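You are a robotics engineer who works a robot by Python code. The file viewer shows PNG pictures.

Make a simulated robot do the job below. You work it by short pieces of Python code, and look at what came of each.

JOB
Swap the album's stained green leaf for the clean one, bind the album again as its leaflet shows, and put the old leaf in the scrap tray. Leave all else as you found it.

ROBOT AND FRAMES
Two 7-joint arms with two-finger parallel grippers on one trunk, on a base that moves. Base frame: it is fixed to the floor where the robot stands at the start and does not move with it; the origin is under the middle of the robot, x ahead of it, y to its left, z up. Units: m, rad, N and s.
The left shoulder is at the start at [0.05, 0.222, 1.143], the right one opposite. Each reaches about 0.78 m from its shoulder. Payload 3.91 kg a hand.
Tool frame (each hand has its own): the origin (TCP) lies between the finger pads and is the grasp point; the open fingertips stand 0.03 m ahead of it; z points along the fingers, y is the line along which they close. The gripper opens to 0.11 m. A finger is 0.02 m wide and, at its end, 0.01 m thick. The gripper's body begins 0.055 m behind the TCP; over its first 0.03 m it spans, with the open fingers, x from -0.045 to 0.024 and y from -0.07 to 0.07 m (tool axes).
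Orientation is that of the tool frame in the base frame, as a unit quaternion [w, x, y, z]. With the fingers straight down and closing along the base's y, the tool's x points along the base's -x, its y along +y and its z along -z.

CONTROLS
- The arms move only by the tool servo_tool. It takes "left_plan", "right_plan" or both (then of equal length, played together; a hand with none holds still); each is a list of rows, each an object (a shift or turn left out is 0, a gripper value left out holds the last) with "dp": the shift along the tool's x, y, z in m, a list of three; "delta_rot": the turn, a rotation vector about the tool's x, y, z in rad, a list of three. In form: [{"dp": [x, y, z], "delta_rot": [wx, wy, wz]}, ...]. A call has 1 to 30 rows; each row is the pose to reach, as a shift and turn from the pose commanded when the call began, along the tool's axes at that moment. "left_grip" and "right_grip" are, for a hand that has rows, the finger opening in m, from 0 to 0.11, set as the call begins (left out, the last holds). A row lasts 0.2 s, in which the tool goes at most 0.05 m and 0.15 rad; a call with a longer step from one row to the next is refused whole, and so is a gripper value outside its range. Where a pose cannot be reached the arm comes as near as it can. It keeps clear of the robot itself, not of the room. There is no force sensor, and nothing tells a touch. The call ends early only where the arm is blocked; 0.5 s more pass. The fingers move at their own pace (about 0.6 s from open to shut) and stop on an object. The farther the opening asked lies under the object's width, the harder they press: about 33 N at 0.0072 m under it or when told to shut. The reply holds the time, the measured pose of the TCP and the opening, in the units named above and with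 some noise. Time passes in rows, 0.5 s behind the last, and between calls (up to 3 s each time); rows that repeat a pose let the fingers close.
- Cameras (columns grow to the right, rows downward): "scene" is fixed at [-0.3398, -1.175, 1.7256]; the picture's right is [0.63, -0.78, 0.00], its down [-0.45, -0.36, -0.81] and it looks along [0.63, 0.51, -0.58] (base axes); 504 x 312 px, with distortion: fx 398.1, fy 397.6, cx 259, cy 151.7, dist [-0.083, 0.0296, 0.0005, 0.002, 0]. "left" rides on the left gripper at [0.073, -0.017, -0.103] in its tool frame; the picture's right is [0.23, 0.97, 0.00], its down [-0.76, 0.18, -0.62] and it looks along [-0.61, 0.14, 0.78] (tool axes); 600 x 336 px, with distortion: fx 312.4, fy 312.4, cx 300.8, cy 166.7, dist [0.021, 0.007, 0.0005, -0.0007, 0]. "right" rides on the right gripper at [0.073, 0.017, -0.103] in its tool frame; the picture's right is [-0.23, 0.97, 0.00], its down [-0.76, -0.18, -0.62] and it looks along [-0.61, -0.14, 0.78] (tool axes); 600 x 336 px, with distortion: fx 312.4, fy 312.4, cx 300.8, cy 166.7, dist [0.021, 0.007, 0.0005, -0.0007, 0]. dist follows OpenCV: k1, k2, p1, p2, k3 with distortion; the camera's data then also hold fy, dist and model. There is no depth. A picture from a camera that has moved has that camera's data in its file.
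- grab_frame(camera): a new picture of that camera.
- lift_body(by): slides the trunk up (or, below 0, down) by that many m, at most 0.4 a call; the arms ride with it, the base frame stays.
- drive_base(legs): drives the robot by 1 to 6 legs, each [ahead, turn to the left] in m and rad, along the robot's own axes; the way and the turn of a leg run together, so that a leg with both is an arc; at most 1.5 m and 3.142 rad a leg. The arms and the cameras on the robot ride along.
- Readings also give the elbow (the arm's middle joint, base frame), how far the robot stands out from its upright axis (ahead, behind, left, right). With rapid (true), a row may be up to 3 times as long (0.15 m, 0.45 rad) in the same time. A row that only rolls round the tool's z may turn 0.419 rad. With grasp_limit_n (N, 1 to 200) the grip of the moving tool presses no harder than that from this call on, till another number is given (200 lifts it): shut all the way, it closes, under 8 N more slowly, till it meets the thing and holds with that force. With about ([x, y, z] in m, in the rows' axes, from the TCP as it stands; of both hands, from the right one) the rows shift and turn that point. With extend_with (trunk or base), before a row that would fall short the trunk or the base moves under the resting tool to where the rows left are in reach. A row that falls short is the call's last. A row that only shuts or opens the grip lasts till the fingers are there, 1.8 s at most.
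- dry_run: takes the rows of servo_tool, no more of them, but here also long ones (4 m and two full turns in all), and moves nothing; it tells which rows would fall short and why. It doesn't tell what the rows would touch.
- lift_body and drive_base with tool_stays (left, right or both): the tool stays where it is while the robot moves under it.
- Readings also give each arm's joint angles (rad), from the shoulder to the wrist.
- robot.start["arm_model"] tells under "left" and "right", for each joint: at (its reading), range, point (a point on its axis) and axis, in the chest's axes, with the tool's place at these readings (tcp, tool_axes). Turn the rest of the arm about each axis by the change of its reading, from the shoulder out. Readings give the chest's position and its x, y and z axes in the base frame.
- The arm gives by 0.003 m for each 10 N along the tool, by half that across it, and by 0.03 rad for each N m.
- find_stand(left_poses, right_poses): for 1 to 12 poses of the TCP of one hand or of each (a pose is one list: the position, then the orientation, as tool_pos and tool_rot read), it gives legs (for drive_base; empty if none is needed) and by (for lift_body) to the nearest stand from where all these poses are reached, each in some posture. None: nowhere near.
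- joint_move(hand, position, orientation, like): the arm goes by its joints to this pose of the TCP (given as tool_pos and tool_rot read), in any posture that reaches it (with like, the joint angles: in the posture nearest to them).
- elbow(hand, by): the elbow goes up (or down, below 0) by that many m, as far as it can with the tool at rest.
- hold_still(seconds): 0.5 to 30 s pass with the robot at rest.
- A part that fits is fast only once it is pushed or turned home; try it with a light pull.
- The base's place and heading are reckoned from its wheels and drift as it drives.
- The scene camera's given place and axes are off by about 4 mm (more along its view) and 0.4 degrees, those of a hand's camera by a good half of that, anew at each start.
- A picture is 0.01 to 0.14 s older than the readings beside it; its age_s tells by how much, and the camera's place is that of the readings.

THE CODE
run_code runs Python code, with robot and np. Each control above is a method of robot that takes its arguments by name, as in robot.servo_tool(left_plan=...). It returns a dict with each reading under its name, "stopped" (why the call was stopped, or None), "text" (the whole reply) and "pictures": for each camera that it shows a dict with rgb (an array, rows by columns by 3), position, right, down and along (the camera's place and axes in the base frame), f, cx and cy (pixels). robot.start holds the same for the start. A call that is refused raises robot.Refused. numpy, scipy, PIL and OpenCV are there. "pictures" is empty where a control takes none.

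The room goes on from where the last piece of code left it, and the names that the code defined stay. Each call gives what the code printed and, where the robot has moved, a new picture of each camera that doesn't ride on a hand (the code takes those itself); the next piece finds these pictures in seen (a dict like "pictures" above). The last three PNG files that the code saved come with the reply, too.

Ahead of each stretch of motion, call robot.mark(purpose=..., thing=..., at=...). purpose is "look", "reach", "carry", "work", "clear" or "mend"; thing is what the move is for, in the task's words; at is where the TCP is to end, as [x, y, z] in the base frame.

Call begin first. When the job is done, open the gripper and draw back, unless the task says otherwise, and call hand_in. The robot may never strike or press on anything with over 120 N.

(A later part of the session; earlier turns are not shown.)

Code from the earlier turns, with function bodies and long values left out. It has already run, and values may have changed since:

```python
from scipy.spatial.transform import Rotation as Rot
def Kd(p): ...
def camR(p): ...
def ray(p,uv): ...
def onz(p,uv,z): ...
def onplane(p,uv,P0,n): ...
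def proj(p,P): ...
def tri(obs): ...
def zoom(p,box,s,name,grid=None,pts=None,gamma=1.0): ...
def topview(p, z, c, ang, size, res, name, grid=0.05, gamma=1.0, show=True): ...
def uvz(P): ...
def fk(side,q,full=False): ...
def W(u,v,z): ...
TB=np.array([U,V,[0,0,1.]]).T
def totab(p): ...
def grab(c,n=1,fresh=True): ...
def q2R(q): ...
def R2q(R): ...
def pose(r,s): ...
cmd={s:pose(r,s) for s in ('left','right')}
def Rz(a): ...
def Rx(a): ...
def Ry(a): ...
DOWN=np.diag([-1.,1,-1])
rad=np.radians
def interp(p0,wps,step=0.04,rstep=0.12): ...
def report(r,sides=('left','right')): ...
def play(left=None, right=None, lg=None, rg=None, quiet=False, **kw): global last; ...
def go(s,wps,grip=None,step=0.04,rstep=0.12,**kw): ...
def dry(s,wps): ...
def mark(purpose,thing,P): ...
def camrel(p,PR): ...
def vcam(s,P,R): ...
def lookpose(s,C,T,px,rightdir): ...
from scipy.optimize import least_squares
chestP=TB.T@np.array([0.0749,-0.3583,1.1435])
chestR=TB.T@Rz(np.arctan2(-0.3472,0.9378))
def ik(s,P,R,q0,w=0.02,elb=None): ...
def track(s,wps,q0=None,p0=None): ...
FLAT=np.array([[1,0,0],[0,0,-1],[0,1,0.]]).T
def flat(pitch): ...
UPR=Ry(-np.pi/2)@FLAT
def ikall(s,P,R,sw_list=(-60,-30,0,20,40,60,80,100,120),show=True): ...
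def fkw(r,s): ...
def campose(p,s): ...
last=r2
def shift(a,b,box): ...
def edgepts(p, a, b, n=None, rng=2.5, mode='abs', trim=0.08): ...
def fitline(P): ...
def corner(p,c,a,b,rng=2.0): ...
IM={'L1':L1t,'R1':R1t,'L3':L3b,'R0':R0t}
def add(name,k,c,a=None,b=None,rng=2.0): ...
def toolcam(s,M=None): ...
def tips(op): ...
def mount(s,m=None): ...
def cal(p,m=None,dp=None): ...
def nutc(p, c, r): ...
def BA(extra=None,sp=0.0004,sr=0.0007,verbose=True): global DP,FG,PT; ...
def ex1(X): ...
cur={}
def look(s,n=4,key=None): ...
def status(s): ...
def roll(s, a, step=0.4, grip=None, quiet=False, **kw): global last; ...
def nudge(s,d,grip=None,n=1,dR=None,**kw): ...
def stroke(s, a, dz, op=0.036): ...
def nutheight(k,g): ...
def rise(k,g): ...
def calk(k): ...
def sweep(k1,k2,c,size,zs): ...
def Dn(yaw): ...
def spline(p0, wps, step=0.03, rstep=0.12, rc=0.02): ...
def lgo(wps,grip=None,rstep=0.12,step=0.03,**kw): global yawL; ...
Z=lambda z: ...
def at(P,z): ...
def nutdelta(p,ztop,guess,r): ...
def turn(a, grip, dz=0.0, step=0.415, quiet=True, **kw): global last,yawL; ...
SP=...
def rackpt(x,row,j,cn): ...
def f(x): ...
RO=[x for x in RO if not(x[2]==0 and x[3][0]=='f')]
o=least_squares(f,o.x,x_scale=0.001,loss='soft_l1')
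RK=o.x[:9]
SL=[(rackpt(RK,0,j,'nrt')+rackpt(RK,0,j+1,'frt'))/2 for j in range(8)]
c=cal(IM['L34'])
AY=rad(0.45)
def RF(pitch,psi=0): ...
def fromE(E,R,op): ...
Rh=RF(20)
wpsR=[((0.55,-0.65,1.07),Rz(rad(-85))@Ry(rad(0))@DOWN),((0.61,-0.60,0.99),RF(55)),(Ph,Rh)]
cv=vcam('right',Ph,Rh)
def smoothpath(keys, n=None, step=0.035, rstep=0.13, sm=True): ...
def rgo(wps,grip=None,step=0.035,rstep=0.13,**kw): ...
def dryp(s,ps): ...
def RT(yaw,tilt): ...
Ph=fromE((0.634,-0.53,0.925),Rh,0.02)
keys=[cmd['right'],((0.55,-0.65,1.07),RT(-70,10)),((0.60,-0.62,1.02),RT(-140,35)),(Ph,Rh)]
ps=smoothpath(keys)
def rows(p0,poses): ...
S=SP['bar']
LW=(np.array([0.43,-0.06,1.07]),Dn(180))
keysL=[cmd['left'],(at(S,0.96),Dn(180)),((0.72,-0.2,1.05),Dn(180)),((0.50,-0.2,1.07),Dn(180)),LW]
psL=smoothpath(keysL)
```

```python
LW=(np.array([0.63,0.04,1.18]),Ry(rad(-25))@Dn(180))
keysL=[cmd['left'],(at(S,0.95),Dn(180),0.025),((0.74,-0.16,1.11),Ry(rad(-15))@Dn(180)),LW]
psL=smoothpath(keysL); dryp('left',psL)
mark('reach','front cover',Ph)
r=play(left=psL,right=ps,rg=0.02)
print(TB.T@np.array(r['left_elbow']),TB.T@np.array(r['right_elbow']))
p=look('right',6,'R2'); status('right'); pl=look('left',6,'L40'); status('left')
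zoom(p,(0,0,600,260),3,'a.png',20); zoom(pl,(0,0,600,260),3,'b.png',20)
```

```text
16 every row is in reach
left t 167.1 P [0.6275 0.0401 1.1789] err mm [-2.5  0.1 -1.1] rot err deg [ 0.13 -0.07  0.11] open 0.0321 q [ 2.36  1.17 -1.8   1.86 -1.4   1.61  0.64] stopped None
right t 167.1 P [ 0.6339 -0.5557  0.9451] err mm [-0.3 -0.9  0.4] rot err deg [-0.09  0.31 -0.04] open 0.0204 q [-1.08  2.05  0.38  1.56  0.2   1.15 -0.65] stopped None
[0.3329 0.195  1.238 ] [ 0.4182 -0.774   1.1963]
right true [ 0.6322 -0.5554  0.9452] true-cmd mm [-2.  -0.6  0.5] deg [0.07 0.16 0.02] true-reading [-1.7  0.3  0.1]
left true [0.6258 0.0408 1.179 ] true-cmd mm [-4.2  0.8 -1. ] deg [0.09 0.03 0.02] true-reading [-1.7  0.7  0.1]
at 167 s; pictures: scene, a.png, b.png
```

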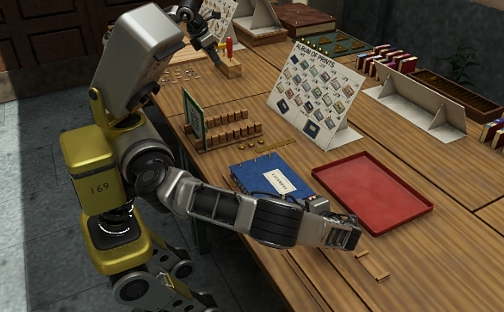

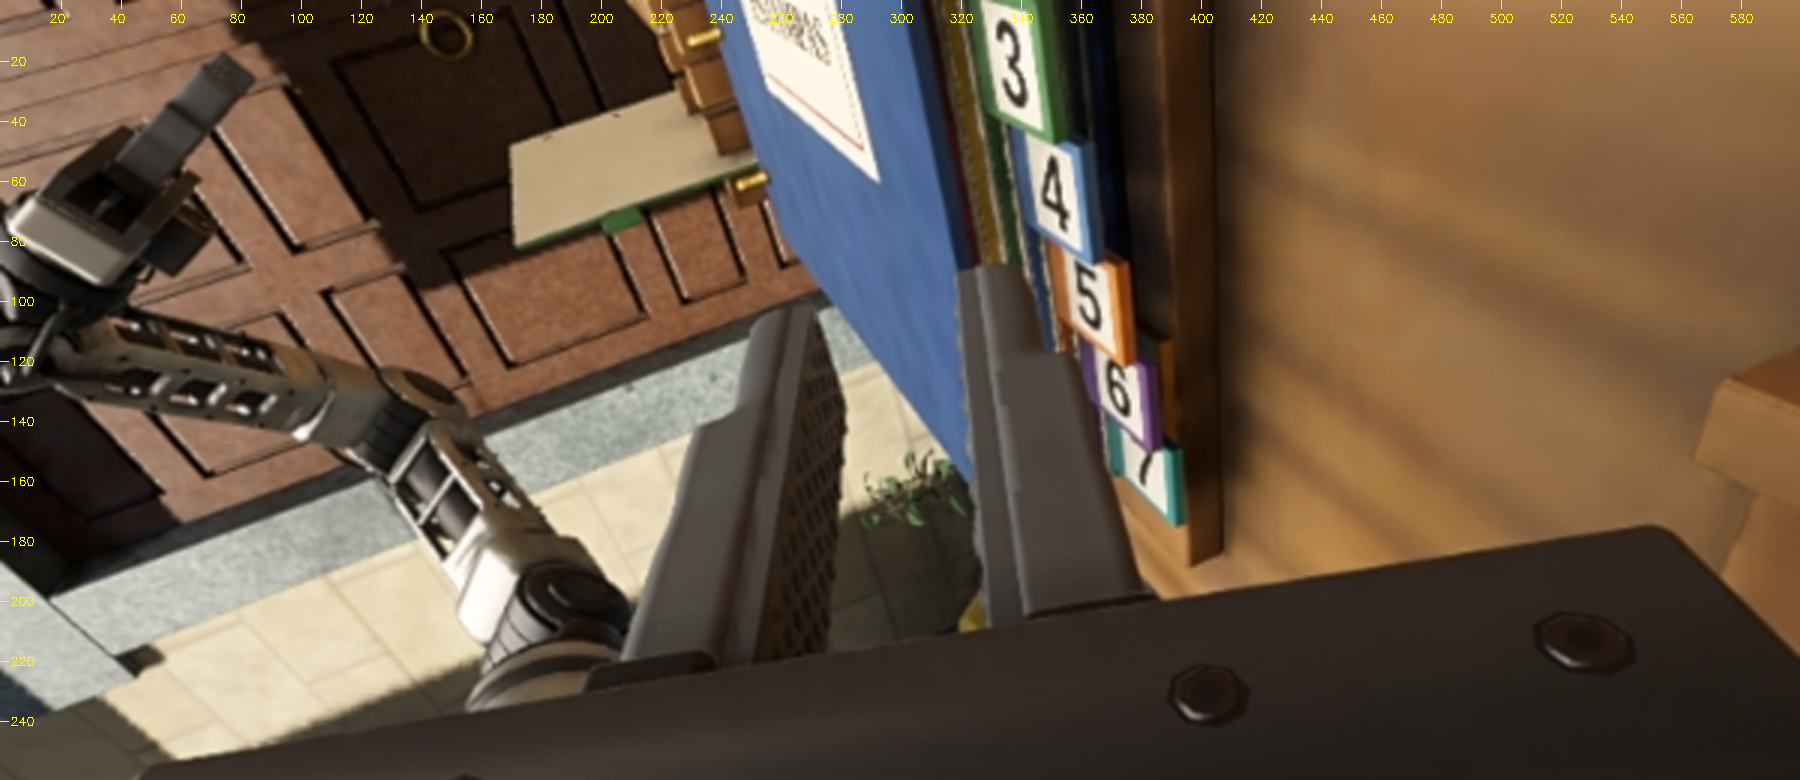

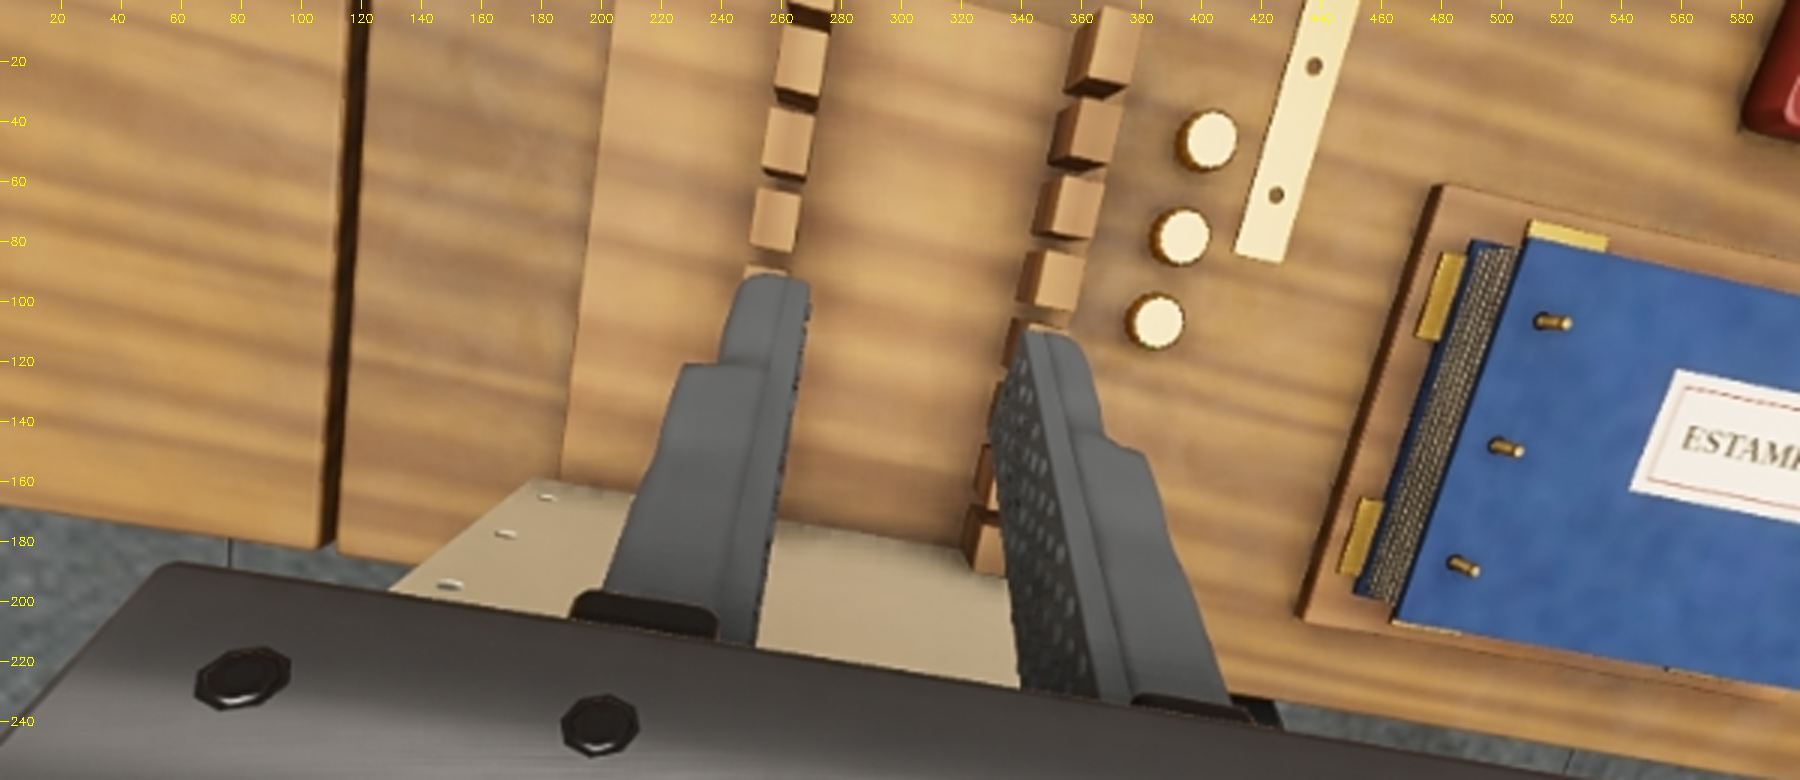

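```python
def RU(psi=0): return Rz(rad(0.25))@Rx(-rad(psi))@UPR
def cover_keys(u=0.68):
    Rg=RF(8); Pg=np.array([u,-0.495,0.945])
    return [(Pg,Rg),(Pg+[0,0,0.03],Rg),((0.64,-0.45,1.06),Ry(rad(-45))@RF(4)),((0.59,-0.36,1.09),RU()),((0.59,-0.07,1.07),RU()),((0.59,-0.07,1.01),RU())]
dryp('right',smoothpath([cmd['right']]+cover_keys()))
print(last['text'])
```

```text
27 right hand would fall short: row 3, 20, 21, 22, 23, 24, 25, 26, 27 (row 3: joint 1, 2 at its end (1 is at the shoulder); short by 0.008 m and 0.017 rad; another posture of the arm reaches the last pose; with extend_with the robot looks for a place from which the rows are in reach)
time: 167.1
left_tool_pos: [0.5933, -0.2083, 1.1789]
left_tool_rot: [0.042, 0.957, -0.194, 0.213]
left_opening: 0.0321
left_joint angles: [2.358, 1.173, -1.801, 1.864, -1.401, 1.613, 0.637]
left_elbow: [0.3826, 0.0494, 1.238]
right_tool_pos: [0.3664, -0.7592, 0.9451]
right_tool_rot: [-0.562, 0.803, -0.162, 0.11]
right_opening: 0.0204
right_joint angles: [-1.082, 2.053, 0.384, 1.562, 0.197, 1.15, -0.649]
right_elbow: [0.0825, -0.8759, 1.1963]
left joints allow a turn about the tool's z of: [3.665, -2.269]
right joints allow a turn about the tool's z of: [4.014, -2.443]
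trunk travel left (down, up): [-0.385, 0.097]
robot x, y, heading: [0.0706, -0.3646, -0.354]
stands out: [0.508, 0.293, 0.555, 0.547]
chest position: [0.075, -0.3587, 1.1449]
chest axes: [[0.9378, -0.347, 0.0], [0.347, 0.9378, 0.0], [0.0, 0.0, 1.0]]
at 167 s; pictures: scene
```

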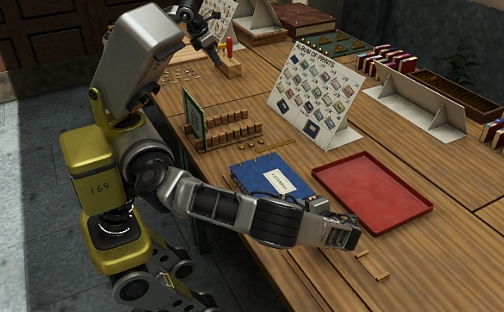

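```python
q0=np.array(last['right_joint angles'])
Pt=fromE((0.634,-0.55,0.965),Rh,0.02)
res=ikall('right',Pt,Rh,(60,70,80,90,100))
def handpts(P,R):
    pts=[(x,y,z) for x in (-0.045,0.024) for y in (-0.07,0.07) for z in (-0.055,-0.085)]+[(x,y,0.03) for x in (-0.01,0.01) for y in (-0.021,0.021)]+[(0.1,0.04,-0.1),(0.1,-0.01,-0.1)]
    return P+np.array(pts)@R.T
for sw,qa,sols in res[2:4]:
    q1=np.r_[qa,sols[0]]; print('sw',sw)
    for t in np.linspace(0,1,11):
        p_,T,pts,_=fk('right',q0+(q1-q0)*t,True); p_=chestP+chestR@p_; T=chestR@T; hp=handpts(p_,T)
        print(round(t,1),p_,'low',hp[hp[:,2].argmin()],'elbow',chestP+chestR@pts[3],'wrist',chestP+chestR@pts[5])
```

```text
pose [ 0.6342 -0.5748  0.9847] wrist dist 0.444
  sw 60 [ 0.33  1.02 -0.15  1.56] [array([-0.89,  1.54,  0.23]), array([ 2.25, -1.54, -2.91])] elbow [ 0.35 -0.77  1.  ]
  sw 70 [ 0.4   1.14 -0.33  1.56] [array([-0.76,  1.45,  0.14]), array([ 2.38, -1.45, -3.  ])] elbow [ 0.35 -0.78  1.03]
  sw 80 [ 0.54  1.25 -0.59  1.56] [array([-0.62,  1.37,  0.05])] elbow [ 0.35 -0.8   1.06]
  sw 90 [ 0.86  1.33 -1.02  1.56] [array([-0.48,  1.3 , -0.06])] elbow [ 0.35 -0.8   1.1 ]
  sw 100 [ 1.4   1.36 -1.68  1.56] [array([-0.32,  1.25, -0.18]), array([ 2.82, -1.25,  2.96])] elbow [ 0.36 -0.8   1.13]
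sw 80
0.0 [ 0.6335 -0.555   0.9441] low [ 0.6578 -0.6305  0.897 ] elbow [ 0.4177 -0.7738  1.1951] wrist [ 0.635  -0.7335  1.0091]
0.1 [ 0.6313 -0.5887  0.9615] low [ 0.5839 -0.6641  0.9167] elbow [ 0.3903 -0.7866  1.202 ] wrist [ 0.6234 -0.7645  1.033 ]
0.2 [ 0.6257 -0.6162  0.9744] low [ 0.5753 -0.6903  0.9306] elbow [ 0.3637 -0.7973  1.201 ] wrist [ 0.6093 -0.79    1.0492]
0.3 [ 0.6186 -0.6366  0.9823] low [ 0.5655 -0.7089  0.9387] elbow [ 0.3401 -0.8058  1.1928] wrist [ 0.5953 -0.8094  1.0577]
0.4 [ 0.612  -0.6494  0.9855] low [ 0.5568 -0.7198  0.9414] elbow [ 0.3211 -0.8119  1.1784] wrist [ 0.5841 -0.8221  1.0595]
0.5 [ 0.6075 -0.6542  0.9851] low [ 0.5511 -0.7231  0.9401] elbow [ 0.3082 -0.8156  1.1594] wrist [ 0.5776 -0.8278  1.0563]
0.6 [ 0.6063 -0.6512  0.9826] low [ 0.5498 -0.7193  0.9365] elbow [ 0.3023 -0.8166  1.1376] wrist [ 0.5773 -0.8264  1.0503]
0.7 [ 0.6088 -0.6408  0.9797] low [ 0.6216 -0.7189  0.9324] elbow [ 0.3038 -0.8152  1.1151] wrist [ 0.5837 -0.8178  1.0442]
0.8 [ 0.6148 -0.6239  0.9783] low [ 0.6303 -0.7009  0.9299] elbow [ 0.3128 -0.8111  1.0938] wrist [ 0.5965 -0.8025  1.0406]
0.9 [ 0.6236 -0.6015  0.9796] low [ 0.6431 -0.6775  0.9312] elbow [ 0.3286 -0.8046  1.0757] wrist [ 0.6144 -0.7808  1.0418]
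1.0 [ 0.6342 -0.5748  0.9846] low [ 0.6588 -0.6503  0.9376] elbow [ 0.3503 -0.7957  1.0627] wrist [ 0.6356 -0.7533  1.0496]
sw 90
0.0 [ 0.6335 -0.555   0.9441] low [ 0.6578 -0.6305  0.897 ] elbow [ 0.4177 -0.7738  1.1951] wrist [ 0.635  -0.7335  1.0091]
0.1 [ 0.6322 -0.5931  0.9617] low [ 0.5839 -0.6684  0.9177] elbow [ 0.3896 -0.7859  1.2062] wrist [ 0.6217 -0.768   1.0352]
0.2 [ 0.6266 -0.6242  0.9748] low [ 0.5744 -0.6976  0.932 ] elbow [ 0.3621 -0.7962  1.2083] wrist [ 0.6051 -0.7963  1.0523]
0.3 [ 0.6192 -0.6469  0.9824] low [ 0.5634 -0.7177  0.9396] elbow [ 0.3375 -0.8046  1.2022] wrist [ 0.5887 -0.8175  1.0603]
0.4 [ 0.6122 -0.6604  0.9849] low [ 0.5539 -0.7286  0.9412] elbow [ 0.318  -0.8109  1.1893] wrist [ 0.5757 -0.8309  1.0604]
0.5 [ 0.6076 -0.6644  0.9835] low [ 0.548  -0.7305  0.9384] elbow [ 0.3054 -0.815   1.1716] wrist [ 0.5687 -0.8362  1.0549]
0.6 [ 0.6068 -0.6594  0.9803] low [ 0.5472 -0.7244  0.9336] elbow [ 0.3005 -0.8168  1.1514] wrist [ 0.5692 -0.8333  1.0468]
0.7 [ 0.6098 -0.6461  0.9772] low [ 0.6196 -0.7241  0.929 ] elbow [ 0.3038 -0.8163  1.1313] wrist [ 0.5775 -0.8227  1.0395]
0.8 [ 0.6162 -0.6263  0.9763] low [ 0.6296 -0.703   0.9269] elbow [ 0.3148 -0.8135  1.1138] wrist [ 0.5927 -0.8051  1.036 ]
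0.9 [ 0.6248 -0.6018  0.9786] low [ 0.6432 -0.6776  0.9294] elbow [ 0.3323 -0.8087  1.1012] wrist [ 0.6129 -0.7816  1.0389]
1.0 [ 0.6342 -0.5748  0.9846] low [ 0.6588 -0.6503  0.9376] elbow [ 0.3546 -0.802   1.0952] wrist [ 0.6356 -0.7533  1.0496]
at 167 s; pictures: none, as the robot has not moved
```

```python
def jmove(s,P,R,like):
    global last
    r=robot.joint_move(hand=s,position=[float(x) for x in TB@P],orientation=[float(x) for x in R2q(TB@R)],like=[float(x) for x in like]); last=r
    cmd[s]=(np.array(P),R); report(r,[s]); print('elbow',TB.T@np.array(r[s+'_elbow'])); return r
Pt=fromE((0.634,-0.535,0.945),Rh,0.02)
mark('reach','front cover',Pt)
r=jmove('right',Pt,Rh,[0.86,1.28,-1.1,1.56,-0.5,1.25,-0.06])
print(r['text'][:200])
dryp('right',smoothpath([cmd['right']]+cover_keys()))
p=look('right',6,'R3'); status('right')
zoom(p,(200,0,480,220),5,'a.png',10,gamma=0.7)
```

```text
right t 171.1 P [ 0.6339 -0.559   0.9642] err mm [-0.3  0.8 -0.5] rot err deg [ 0.03  0.17 -0.  ] open 0.0204 q [ 0.82  1.3  -1.02  1.58 -0.49  1.25 -0.08] stopped None
elbow [ 0.3591 -0.8007  1.085 ]
time: 171.1
left_tool_pos: [0.5934, -0.2083, 1.1789]
left_tool_rot: [0.042, 0.957, -0.194, 0.213]
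left_opening: 0.0321
left_joint angles: [2.361, 1.171, -1.803, 1.861, -1.398, 1.613, 0.635]
left_elbow
27 every row is in reach
right true [ 0.6337 -0.5596  0.9646] true-cmd mm [-0.5  0.1 -0.1] deg [ 0.17  0.15 -0.01] true-reading [-0.2 -0.7  0.4]
at 171 s; pictures: scene, a.png
```

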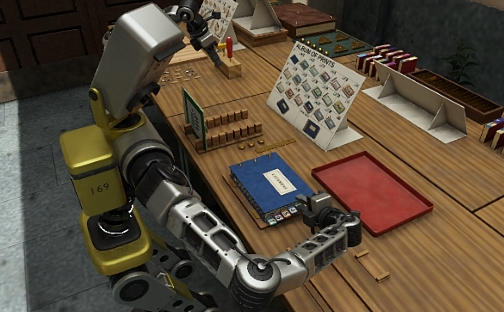

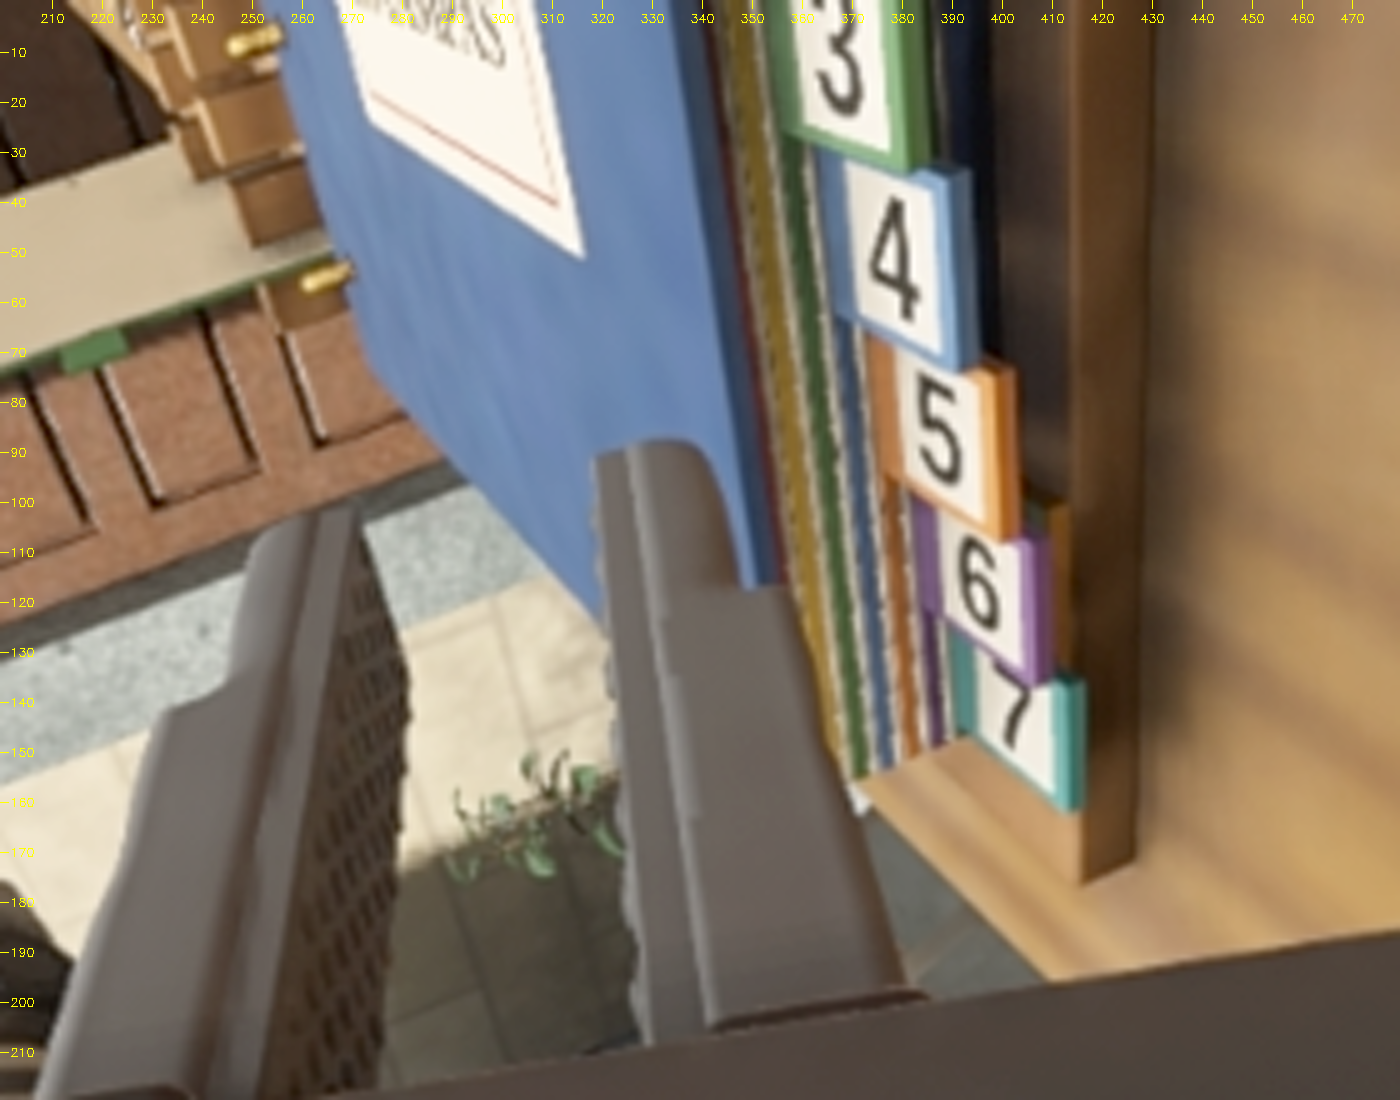

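```python
zoom(IM['R2'],(280,0,420,100),12,'a.png',5,gamma=0.6)
zoom(IM['R3'],(300,0,440,100),12,'b.png',5,gamma=0.6)
```

```text
at 171 s; pictures: a.png, b.png
```

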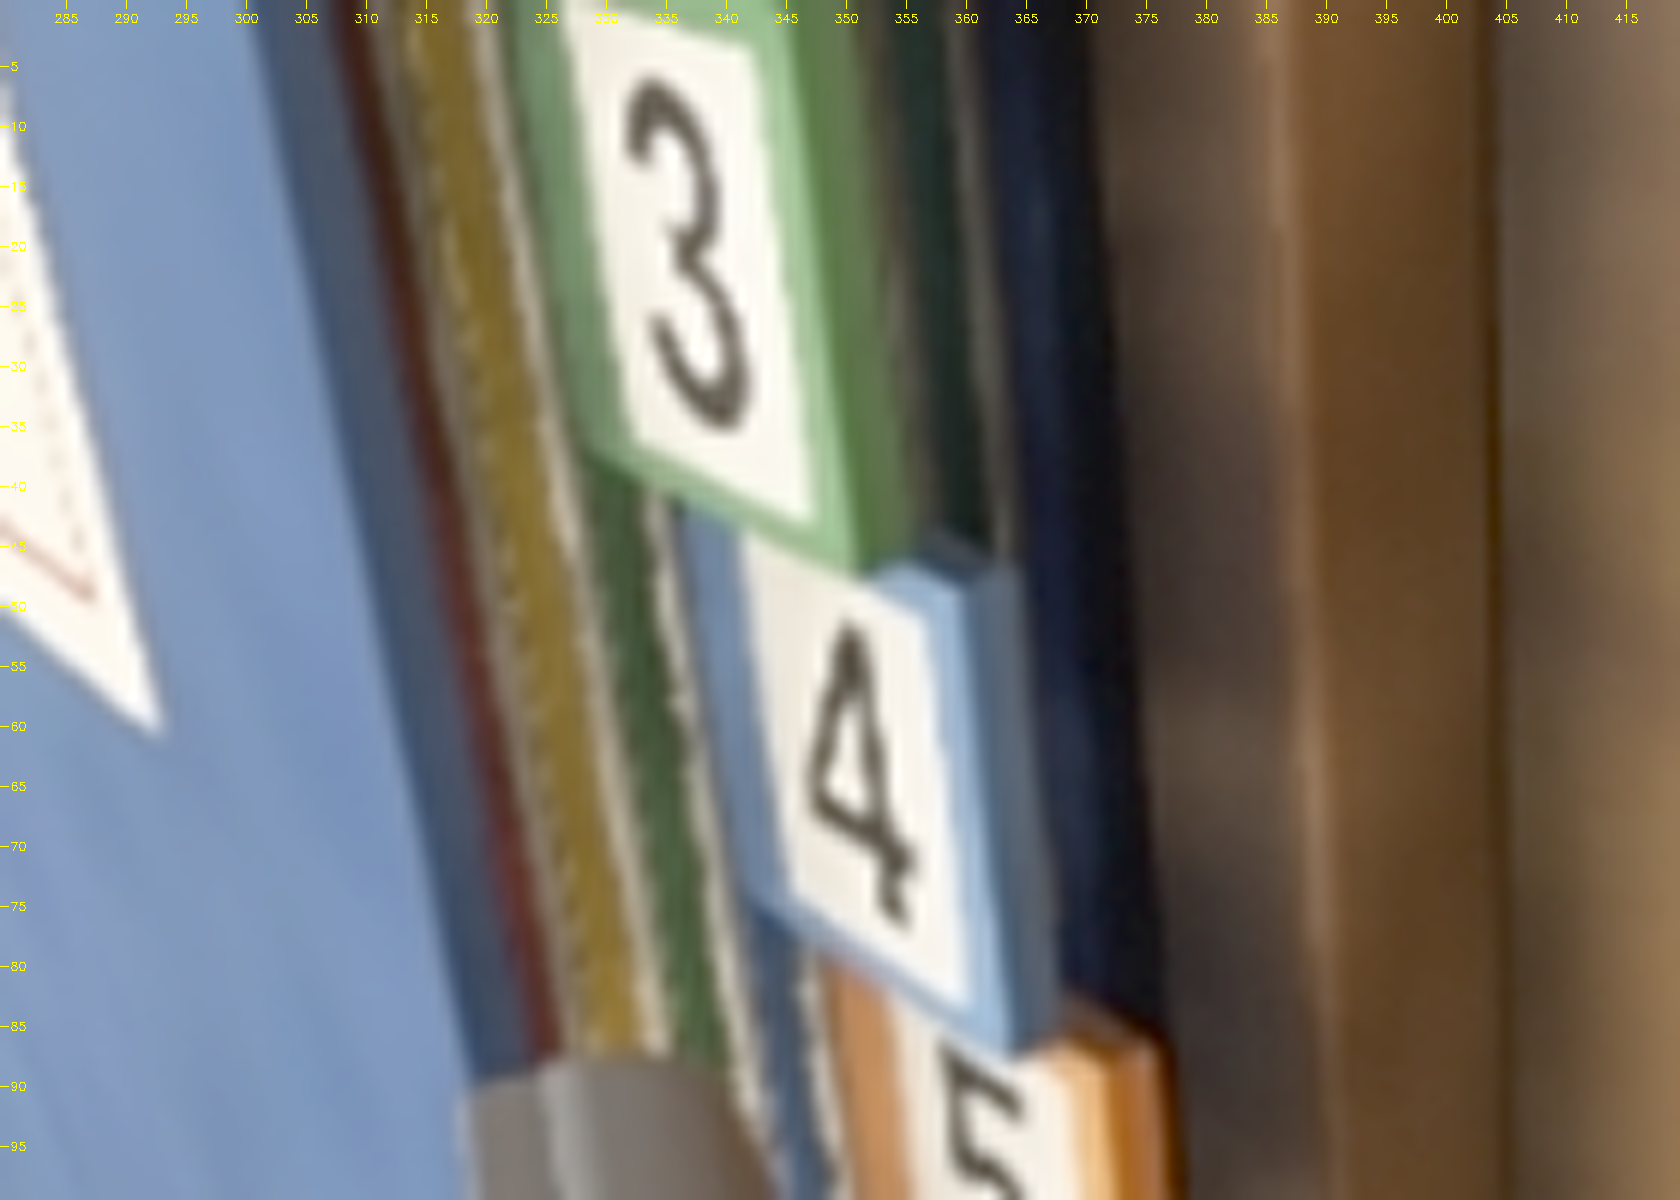

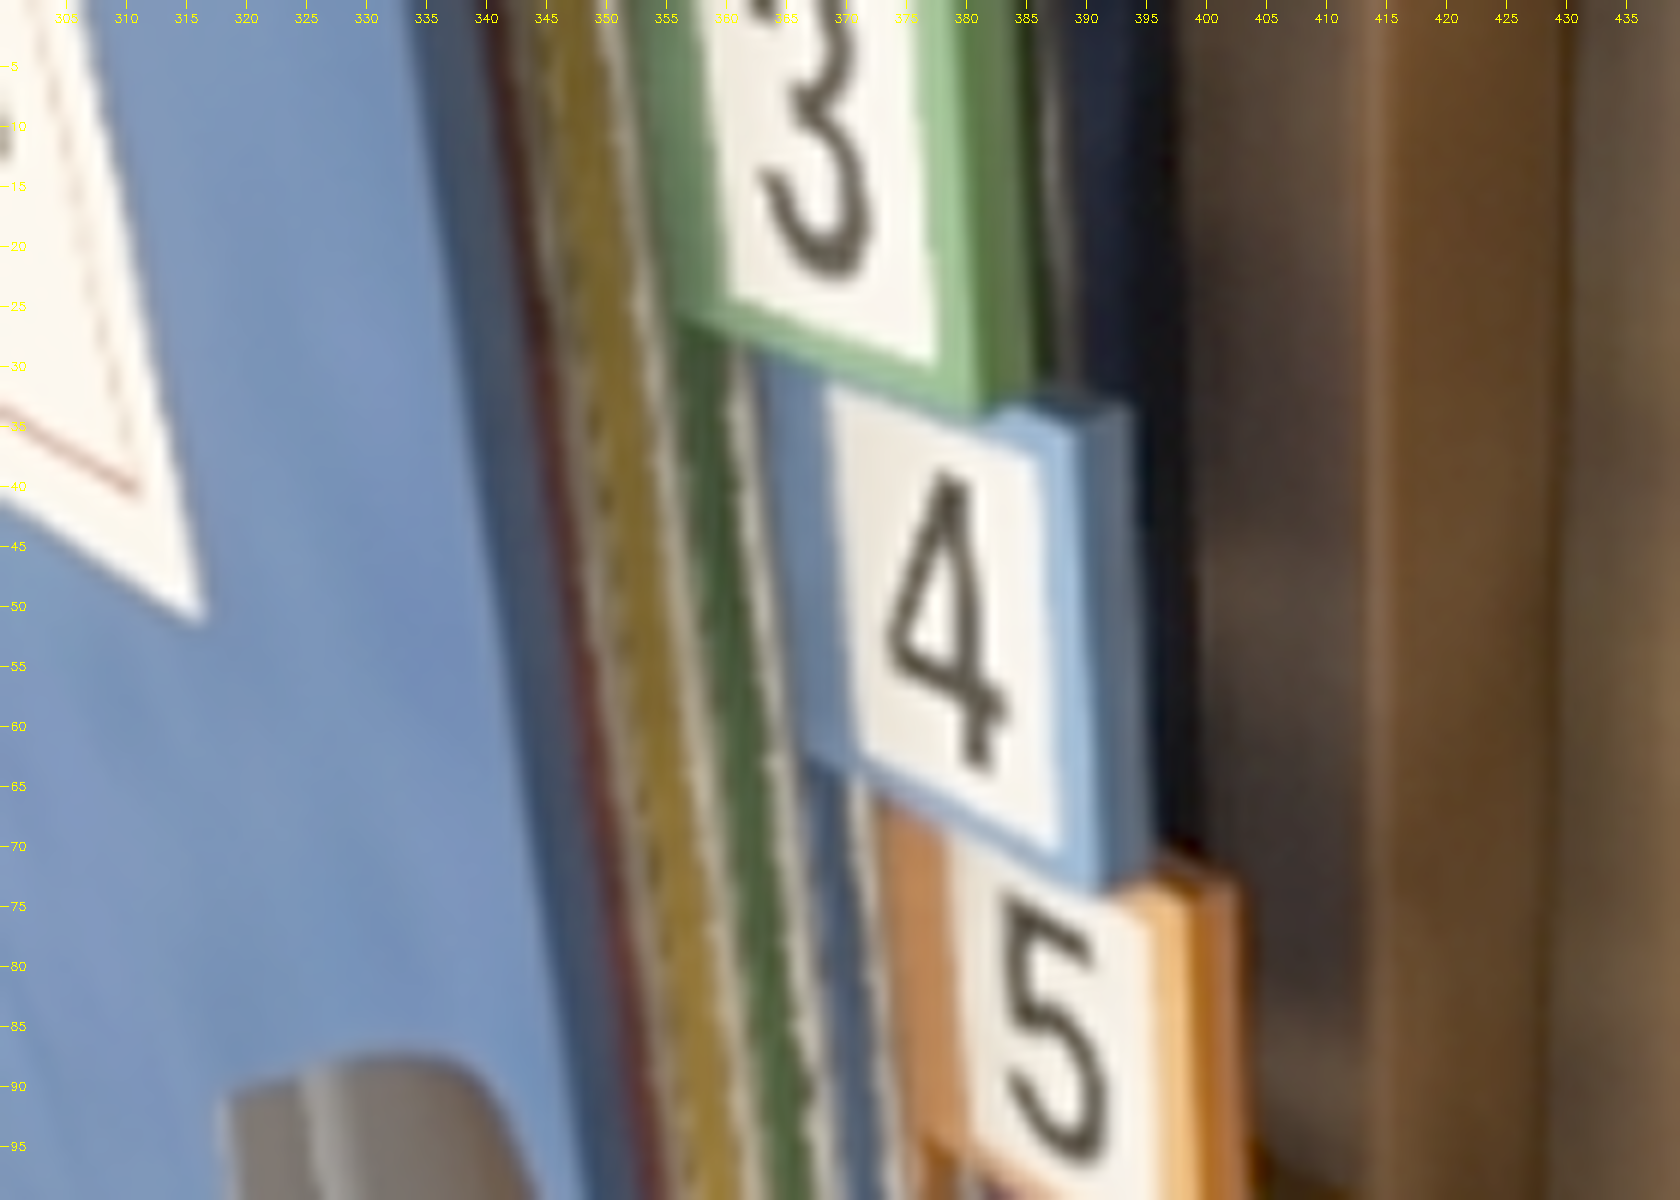

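```python
c2=cal(IM['R2']);c3=cal(IM['R3'])
for nm,a,b in (('label',(293,61),(316.6,51.7)),('tab3 out near',(351.2,47.2),(381.3,34.3)),('tab3 in near',(328,37.6),(355.7,25.8)),('tab4 out far',(359.8,48.6),(389,34.8)),('tab4 out near',(363.5,87.3),(391,74)),('tab4 in near',(342.3,74.7),(366.5,62)),('tab5 out far',(372,88),(398.7,74.3))):
    print(nm,*tri([(c2,a),(c3,b)]))
for c,k,a,b,lab in ((c2,'R2',(300,1),(318.4,87),(293,61)),(c3,'R3',(333,1),(349.7,110),(316.6,51.7))):
    e=edgepts(IM[k],a,b,rng=1.8)
    for z in (0.9092,0.9102,0.9112):
        X=np.array([onz(c,q,z) for q in e]); kk=np.polyfit(X[:,0]-0.634,X[:,1],1); print(k,z,'edge v',kk[1].round(4),'slope deg',np.degrees(kk[0]).round(2),'label',onz(c,lab,z))
```

```text
label [ 0.628  -0.4471  0.9119] [0.0002, 0.0002]
tab3 out near [ 0.6488 -0.5133  0.8979] [0.0003, 0.0003]
tab3 in near [ 0.6491 -0.4889  0.8997] [0.0005, 0.0005]
tab4 out far [ 0.6471 -0.514   0.8938] [0.0006, 0.0006]
tab4 out near [ 0.6269 -0.5159  0.895 ] [0.0003, 0.0003]
tab4 in near [ 0.6248 -0.4868  0.894 ] [0.0008, 0.0008]
tab5 out far [ 0.625  -0.5162  0.8903] [0.0004, 0.0004]
R2 0.9092 edge v -0.4829 slope deg -0.31 label [ 0.6239 -0.4363  0.9092]
R2 0.9102 edge v -0.4861 slope deg -0.31 label [ 0.6253 -0.4404  0.9102]
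R2 0.9112 edge v -0.4893 slope deg -0.31 label [ 0.6268 -0.4444  0.9112]
R3 0.9092 edge v -0.4845 slope deg 0.57 label [ 0.6253 -0.4389  0.9092]
R3 0.9102 edge v -0.4869 slope deg 0.57 label [ 0.6264 -0.4419  0.9102]
R3 0.9112 edge v -0.4893 slope deg 0.57 label [ 0.6275 -0.4449  0.9112]
at 171 s; pictures: none, as the robot has not moved
```

```python
Pp=fromE((0.615,-0.496,0.9058),Rh,0.02)
mark('reach','front cover',fromE((0.615,-0.486,0.9058),Rh,0.02))
rgo([(fromE((0.617,-0.512,0.912),Rh,0.02),Rh,0.02),(Pp,Rh,0.008)])
p=look('right',6,'R4'); status('right')
def Eof(PR,op): return PR[0]+PR[1]@np.array([0,op/2,0.03])
c=cal(p); print('E',Eof(cur['right'],0.02))
zoom(p,(240,0,420,180),7,'a.png',10,gamma=0.6,pts=proj(c,[(u,-0.4893,z) for u in (0.6,0.625,0.65) for z in (0.9112,0.908)]))
```

```text
right t 172.7 P [ 0.6162 -0.522   0.9255] err mm [ 1.  -1.3  0. ] rot err deg [ 0.21  0.11 -0.07] open 0.0204 q [ 0.73  1.28 -1.06  1.68 -0.52  1.09 -0.13] stopped None
elbow [ 0.3559 -0.7971  1.0709]
right true [ 0.6141 -0.5197  0.927 ] true-cmd mm [-1.1  1.1  1.5] deg [ 0.18  0.15 -0.01] true-reading [-2.   2.4  1.5]
E [ 0.6139 -0.4949  0.9074]
at 173 s; pictures: scene, a.png
```

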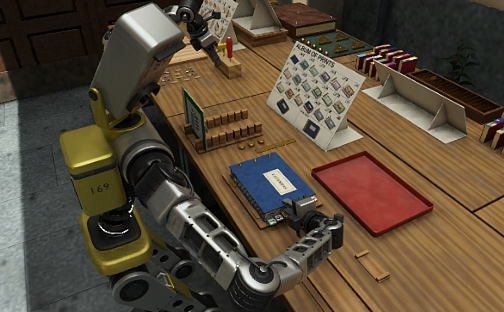

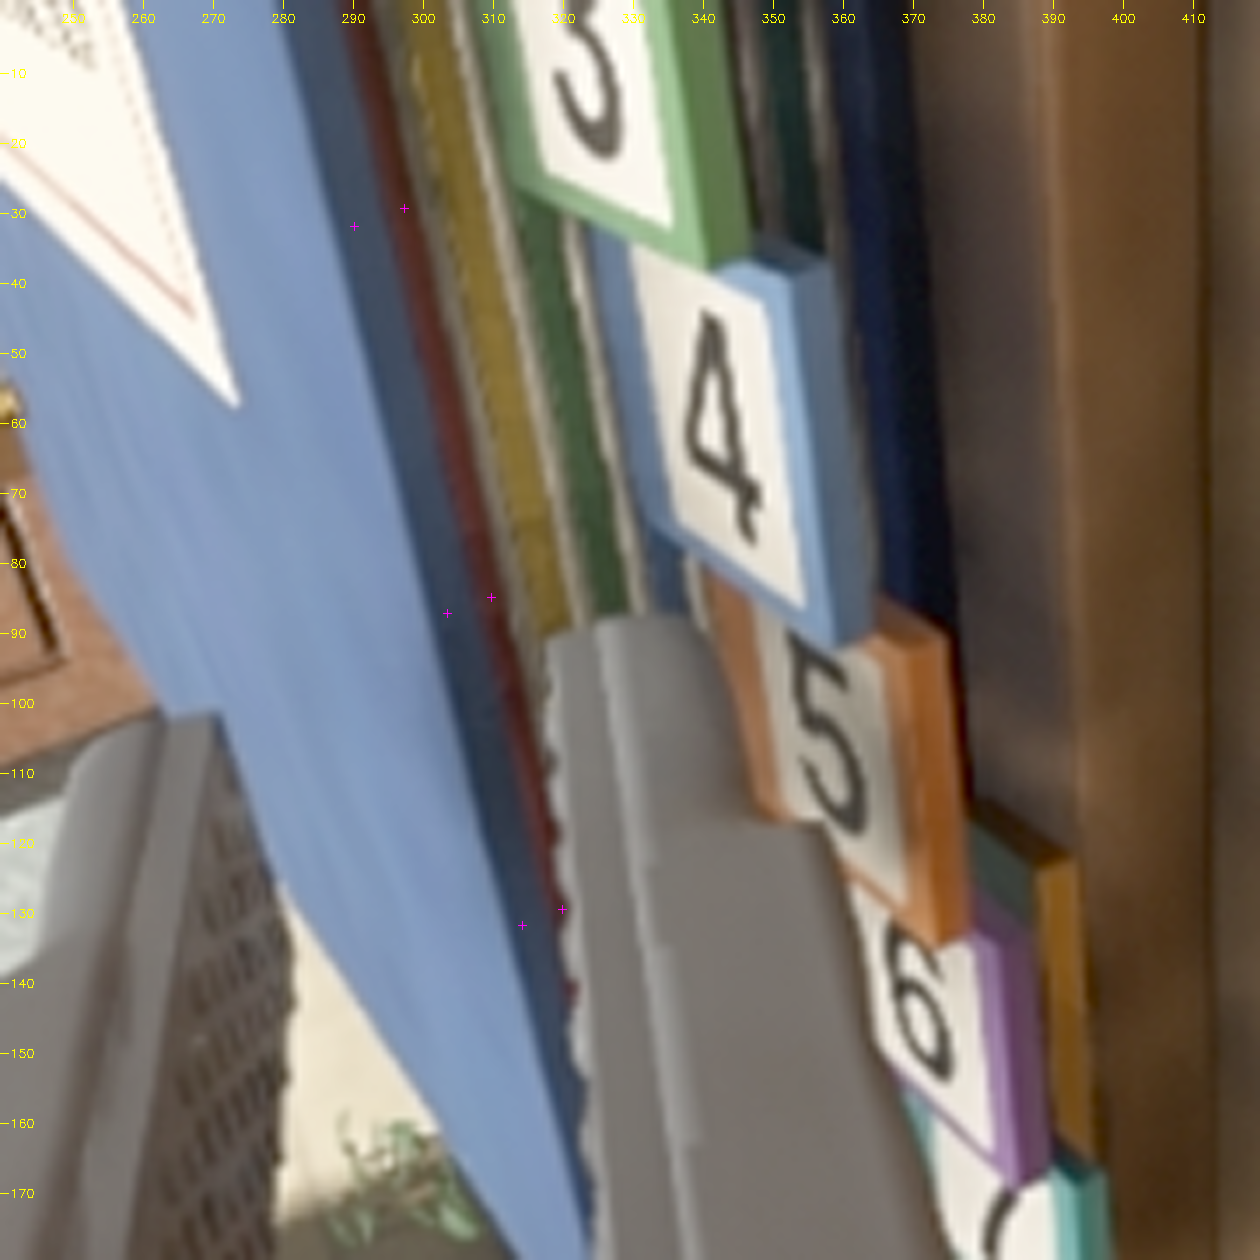

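```python
obsR={'label':{'R2':(293,61),'R3':(316.6,51.7),'R4':(273.9,58.2)},
't3on':{'R2':(351.2,47.2),'R3':(381.3,34.3),'R4':(341,37.6)},
't3in':{'R2':(328,37.6),'R3':(355.7,25.8),'R4':(313.5,26)},
't3w':{'R2':(347.5,43.2),'R3':(377.6,30),'R4':(335.7,32.3)},
't3w2':{'R2':(332.5,36.2),'R3':(360.3,24.3),'R4':(317.7,23.7)},
't4of':{'R2':(359.8,48.6),'R3':(389,34.8),'R4':(352.8,39.7)},
't4on':{'R2':(363.5,87.3),'R3':(391,74),'R4':(359.3,91.7)},
't4w':{'R2':(360.3,84),'R3':(387.8,70.8),'R4':(354.7,86.7)},
't4w2':{'R2':(356.3,51.3),'R3':(386,37.8),'R4':(348.3,42.7)},
't4in':{'R2':(342.3,74.7),'R3':(366.5,62),'R4':(332.7,74)},
't5of':{'R2':(372,88),'R3':(398.7,74.3),'R4':(369.3,92.5)}}
ks=['R2','R3','R4']; names=list(obsR)
EG={'R2':edgepts(IM['R2'],(300,1),(318.4,87),rng=1.8),'R3':edgepts(IM['R3'],(333,1),(349.7,110),rng=1.8),'R4':edgepts(IM['R4'],(280.3,1),(320,170),rng=1.8)}
def f(x):
    cs={k:cal(IM[k],dp=x[6*i:6*i+6]) for i,k in enumerate(ks)}; X=x[21:].reshape(-1,3); res=[]
    for n,P in zip(names,X):
        for k,uv in obsR[n].items(): res.append((proj(cs[k],P)[0]-uv)/0.4)
    ve,ze,sl=x[18:21]
    for k in ks:
        a,b=proj(cs[k],[(0.66,ve+sl*0.026,ze),(0.58,ve-sl*0.054,ze)]); t=(b-a)/np.linalg.norm(b-a); res.append((EG[k]-a)@np.array([-t[1],t[0]])/0.6)
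    for i in range(3): res+=[x[6*i:6*i+3]/0.001,x[6*i+3:6*i+6]/0.001]
    res.append([(X[0][2]-ze)/0.0002,(X[0][1]-ve-0.0447)/0.0008,(sl-0.008)/0.004])
    return np.concatenate([np.ravel(q) for q in res])
x0=np.r_[np.zeros(18),-0.4893,0.9112,0.008,np.ravel([tri([(cal(IM[k]),uv) for k,uv in obsR[n].items()])[0] for n in names])]
o=least_squares(f,x0,x_scale=0.001,loss='soft_l1'); x=o.x
print(o.cost,(x[:18].reshape(3,6)*1000).round(2),x[18:21]); PR_=dict(zip(names,x[21:].reshape(-1,3))); print(PR_)
c=cal(IM['R4'],dp=x[12:18]); print('E',Eof((c['tcp'],c['R']),0.02),'cmd',Eof(cmd['right'],0.02))
print('underside',onplane(c,(307.3,85),(0,x[18],0),(0,1,0)))
```

```text
8.567722976163655 [[ 0.34  0.37  0.34 -0.1  -0.23  0.02]
 [-0.48  0.11  0.37  0.04  0.12 -0.02]
 [ 0.1  -0.51 -0.91  0.1   0.01  0.03]] [-0.4888  0.9114  0.0074]
{'label': array([ 0.6269, -0.4441,  0.9114]), 't3on': array([ 0.6486, -0.5128,  0.8982]), 't3in': array([ 0.6477, -0.4846,  0.8982]), 't3w': array([ 0.6507, -0.5114,  0.8993]), 't3w2': array([ 0.6498, -0.491 ,  0.8983]), 't4of': array([ 0.6464, -0.5124,  0.8935]), 't4on': array([ 0.625 , -0.5125,  0.8935]), 't4w': array([ 0.6268, -0.5106,  0.8944]), 't4w2': array([ 0.6461, -0.5134,  0.8959]), 't4in': array([ 0.6226, -0.4822,  0.8923]), 't5of': array([ 0.6245, -0.5153,  0.8904])}
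E [ 0.614  -0.4954  0.9065] cmd [ 0.615  -0.496   0.9058]
underside [ 0.625  -0.4888  0.908 ]
at 173 s; pictures: none, as the robot has not moved
```

```python
mark('work','front cover',fromE((0.615,-0.466,0.935),RF(10,15),0.02))
nudge('right',(0,0.0103,-0.001),n=3)
p=look('right',6,'R5'); status('right')
zoom(p,(240,0,420,180),7,'a.png',10,gamma=0.6)
def locR(p,obs,extra=None):
    def f(x):
        c=cal(p,dp=x); return np.r_[np.ravel([(proj(c,PR_[n])[0]-uv)/0.5 for n,uv in obs.items()]),x[:3]/0.002,x[3:]/0.001]
    o=least_squares(f,np.zeros(6),x_scale=0.001,loss='soft_l1'); c=cal(p,dp=o.x); print('dp',(o.x*1000).round(1),'cost',o.cost); return c
```

```text
right t 173.8 P [ 0.6166 -0.512   0.9245] err mm [ 1.4 -1.5  0. ] rot err deg [0.07 0.02 0.02] open 0.0204 q [ 0.73  1.26 -1.06  1.7  -0.53  1.06 -0.12] stopped None
right true [ 0.6161 -0.5114  0.9251] true-cmd mm [ 0.9 -1.   0.6] deg [ 0.26  0.09 -0.06] true-reading [-0.5  0.6  0.6]
at 174 s; pictures: scene, a.png
```

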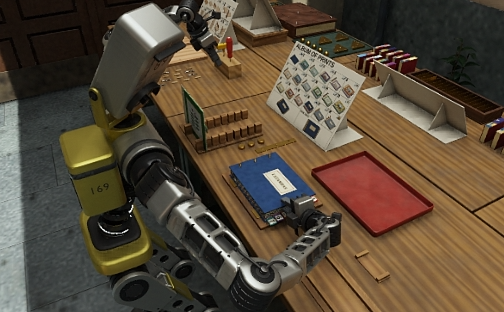

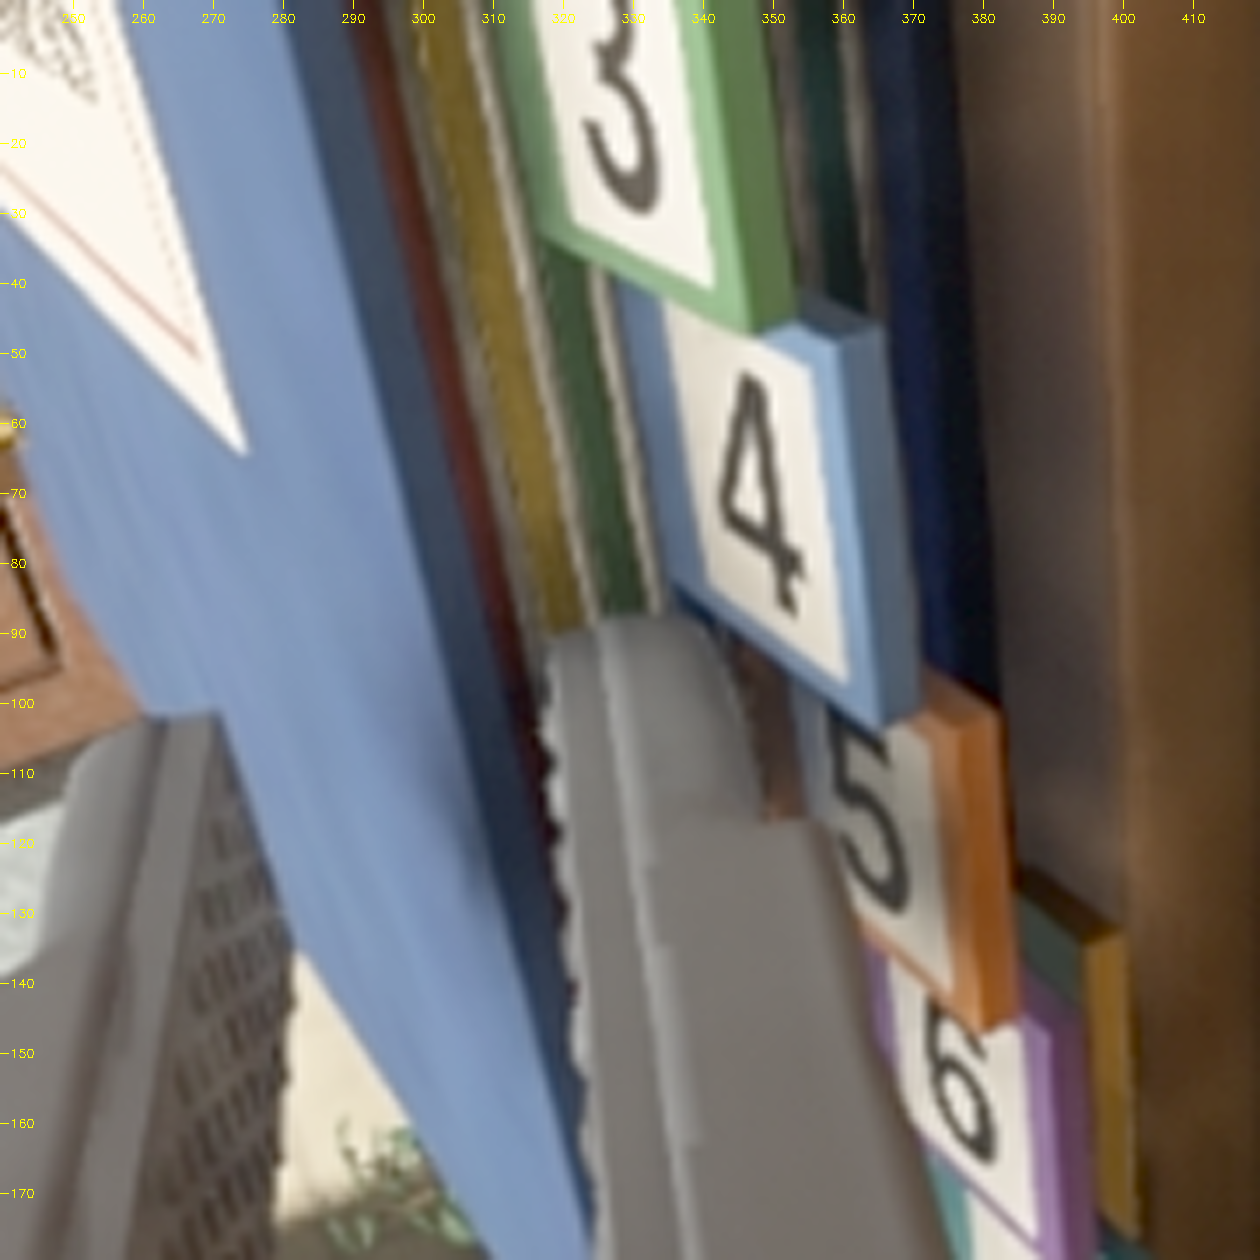

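```python
c=locR(p,{'label':(275,64.7),'t3on':(347.3,47.6),'t3w':(341.7,41.2),'t3w2':(321.7,31.8),'t4of':(359,49),'t4on':(365.5,104),'t4w':(360.8,97.3),'t5of':(378,104),'t3in':(317,33.7)})
E=Eof((c['tcp'],c['R']),0.02); print('E',E,'cmd',Eof(cmd['right'],0.02))
```

```text
dp [-1.2  0.3 -1.1 -0.1  0.1  0. ] cost 5.96279748932377
E [ 0.6147 -0.4863  0.9044] cmd [ 0.615  -0.4857  0.9048]
at 174 s; pictures: none, as the robot has not moved
```

```python
P,R=cmd['right']
go('right',[(P+[0,-0.0003,0.007],R,0.0036),(P+[0,0.001,0.0155],R,0.0045)])
p=look('right',6,'R6'); status('right')
zoom(p,(240,0,420,180),7,'a.png',10,gamma=0.6)
```

```text
right t 174.8 P [ 0.6164 -0.5089  0.9409] err mm [1.2 0.6 0.9] rot err deg [ 0.1  -0.14  0.05] open 0.0205 q [ 0.75  1.28 -1.04  1.74 -0.53  1.06 -0.08] stopped None
right true [ 0.6143 -0.5103  0.9409] true-cmd mm [-0.9 -0.9  0.9] deg [ 0.07  0.07 -0.02] true-reading [-2.1 -1.4 -0. ]
at 175 s; pictures: scene, a.png
```

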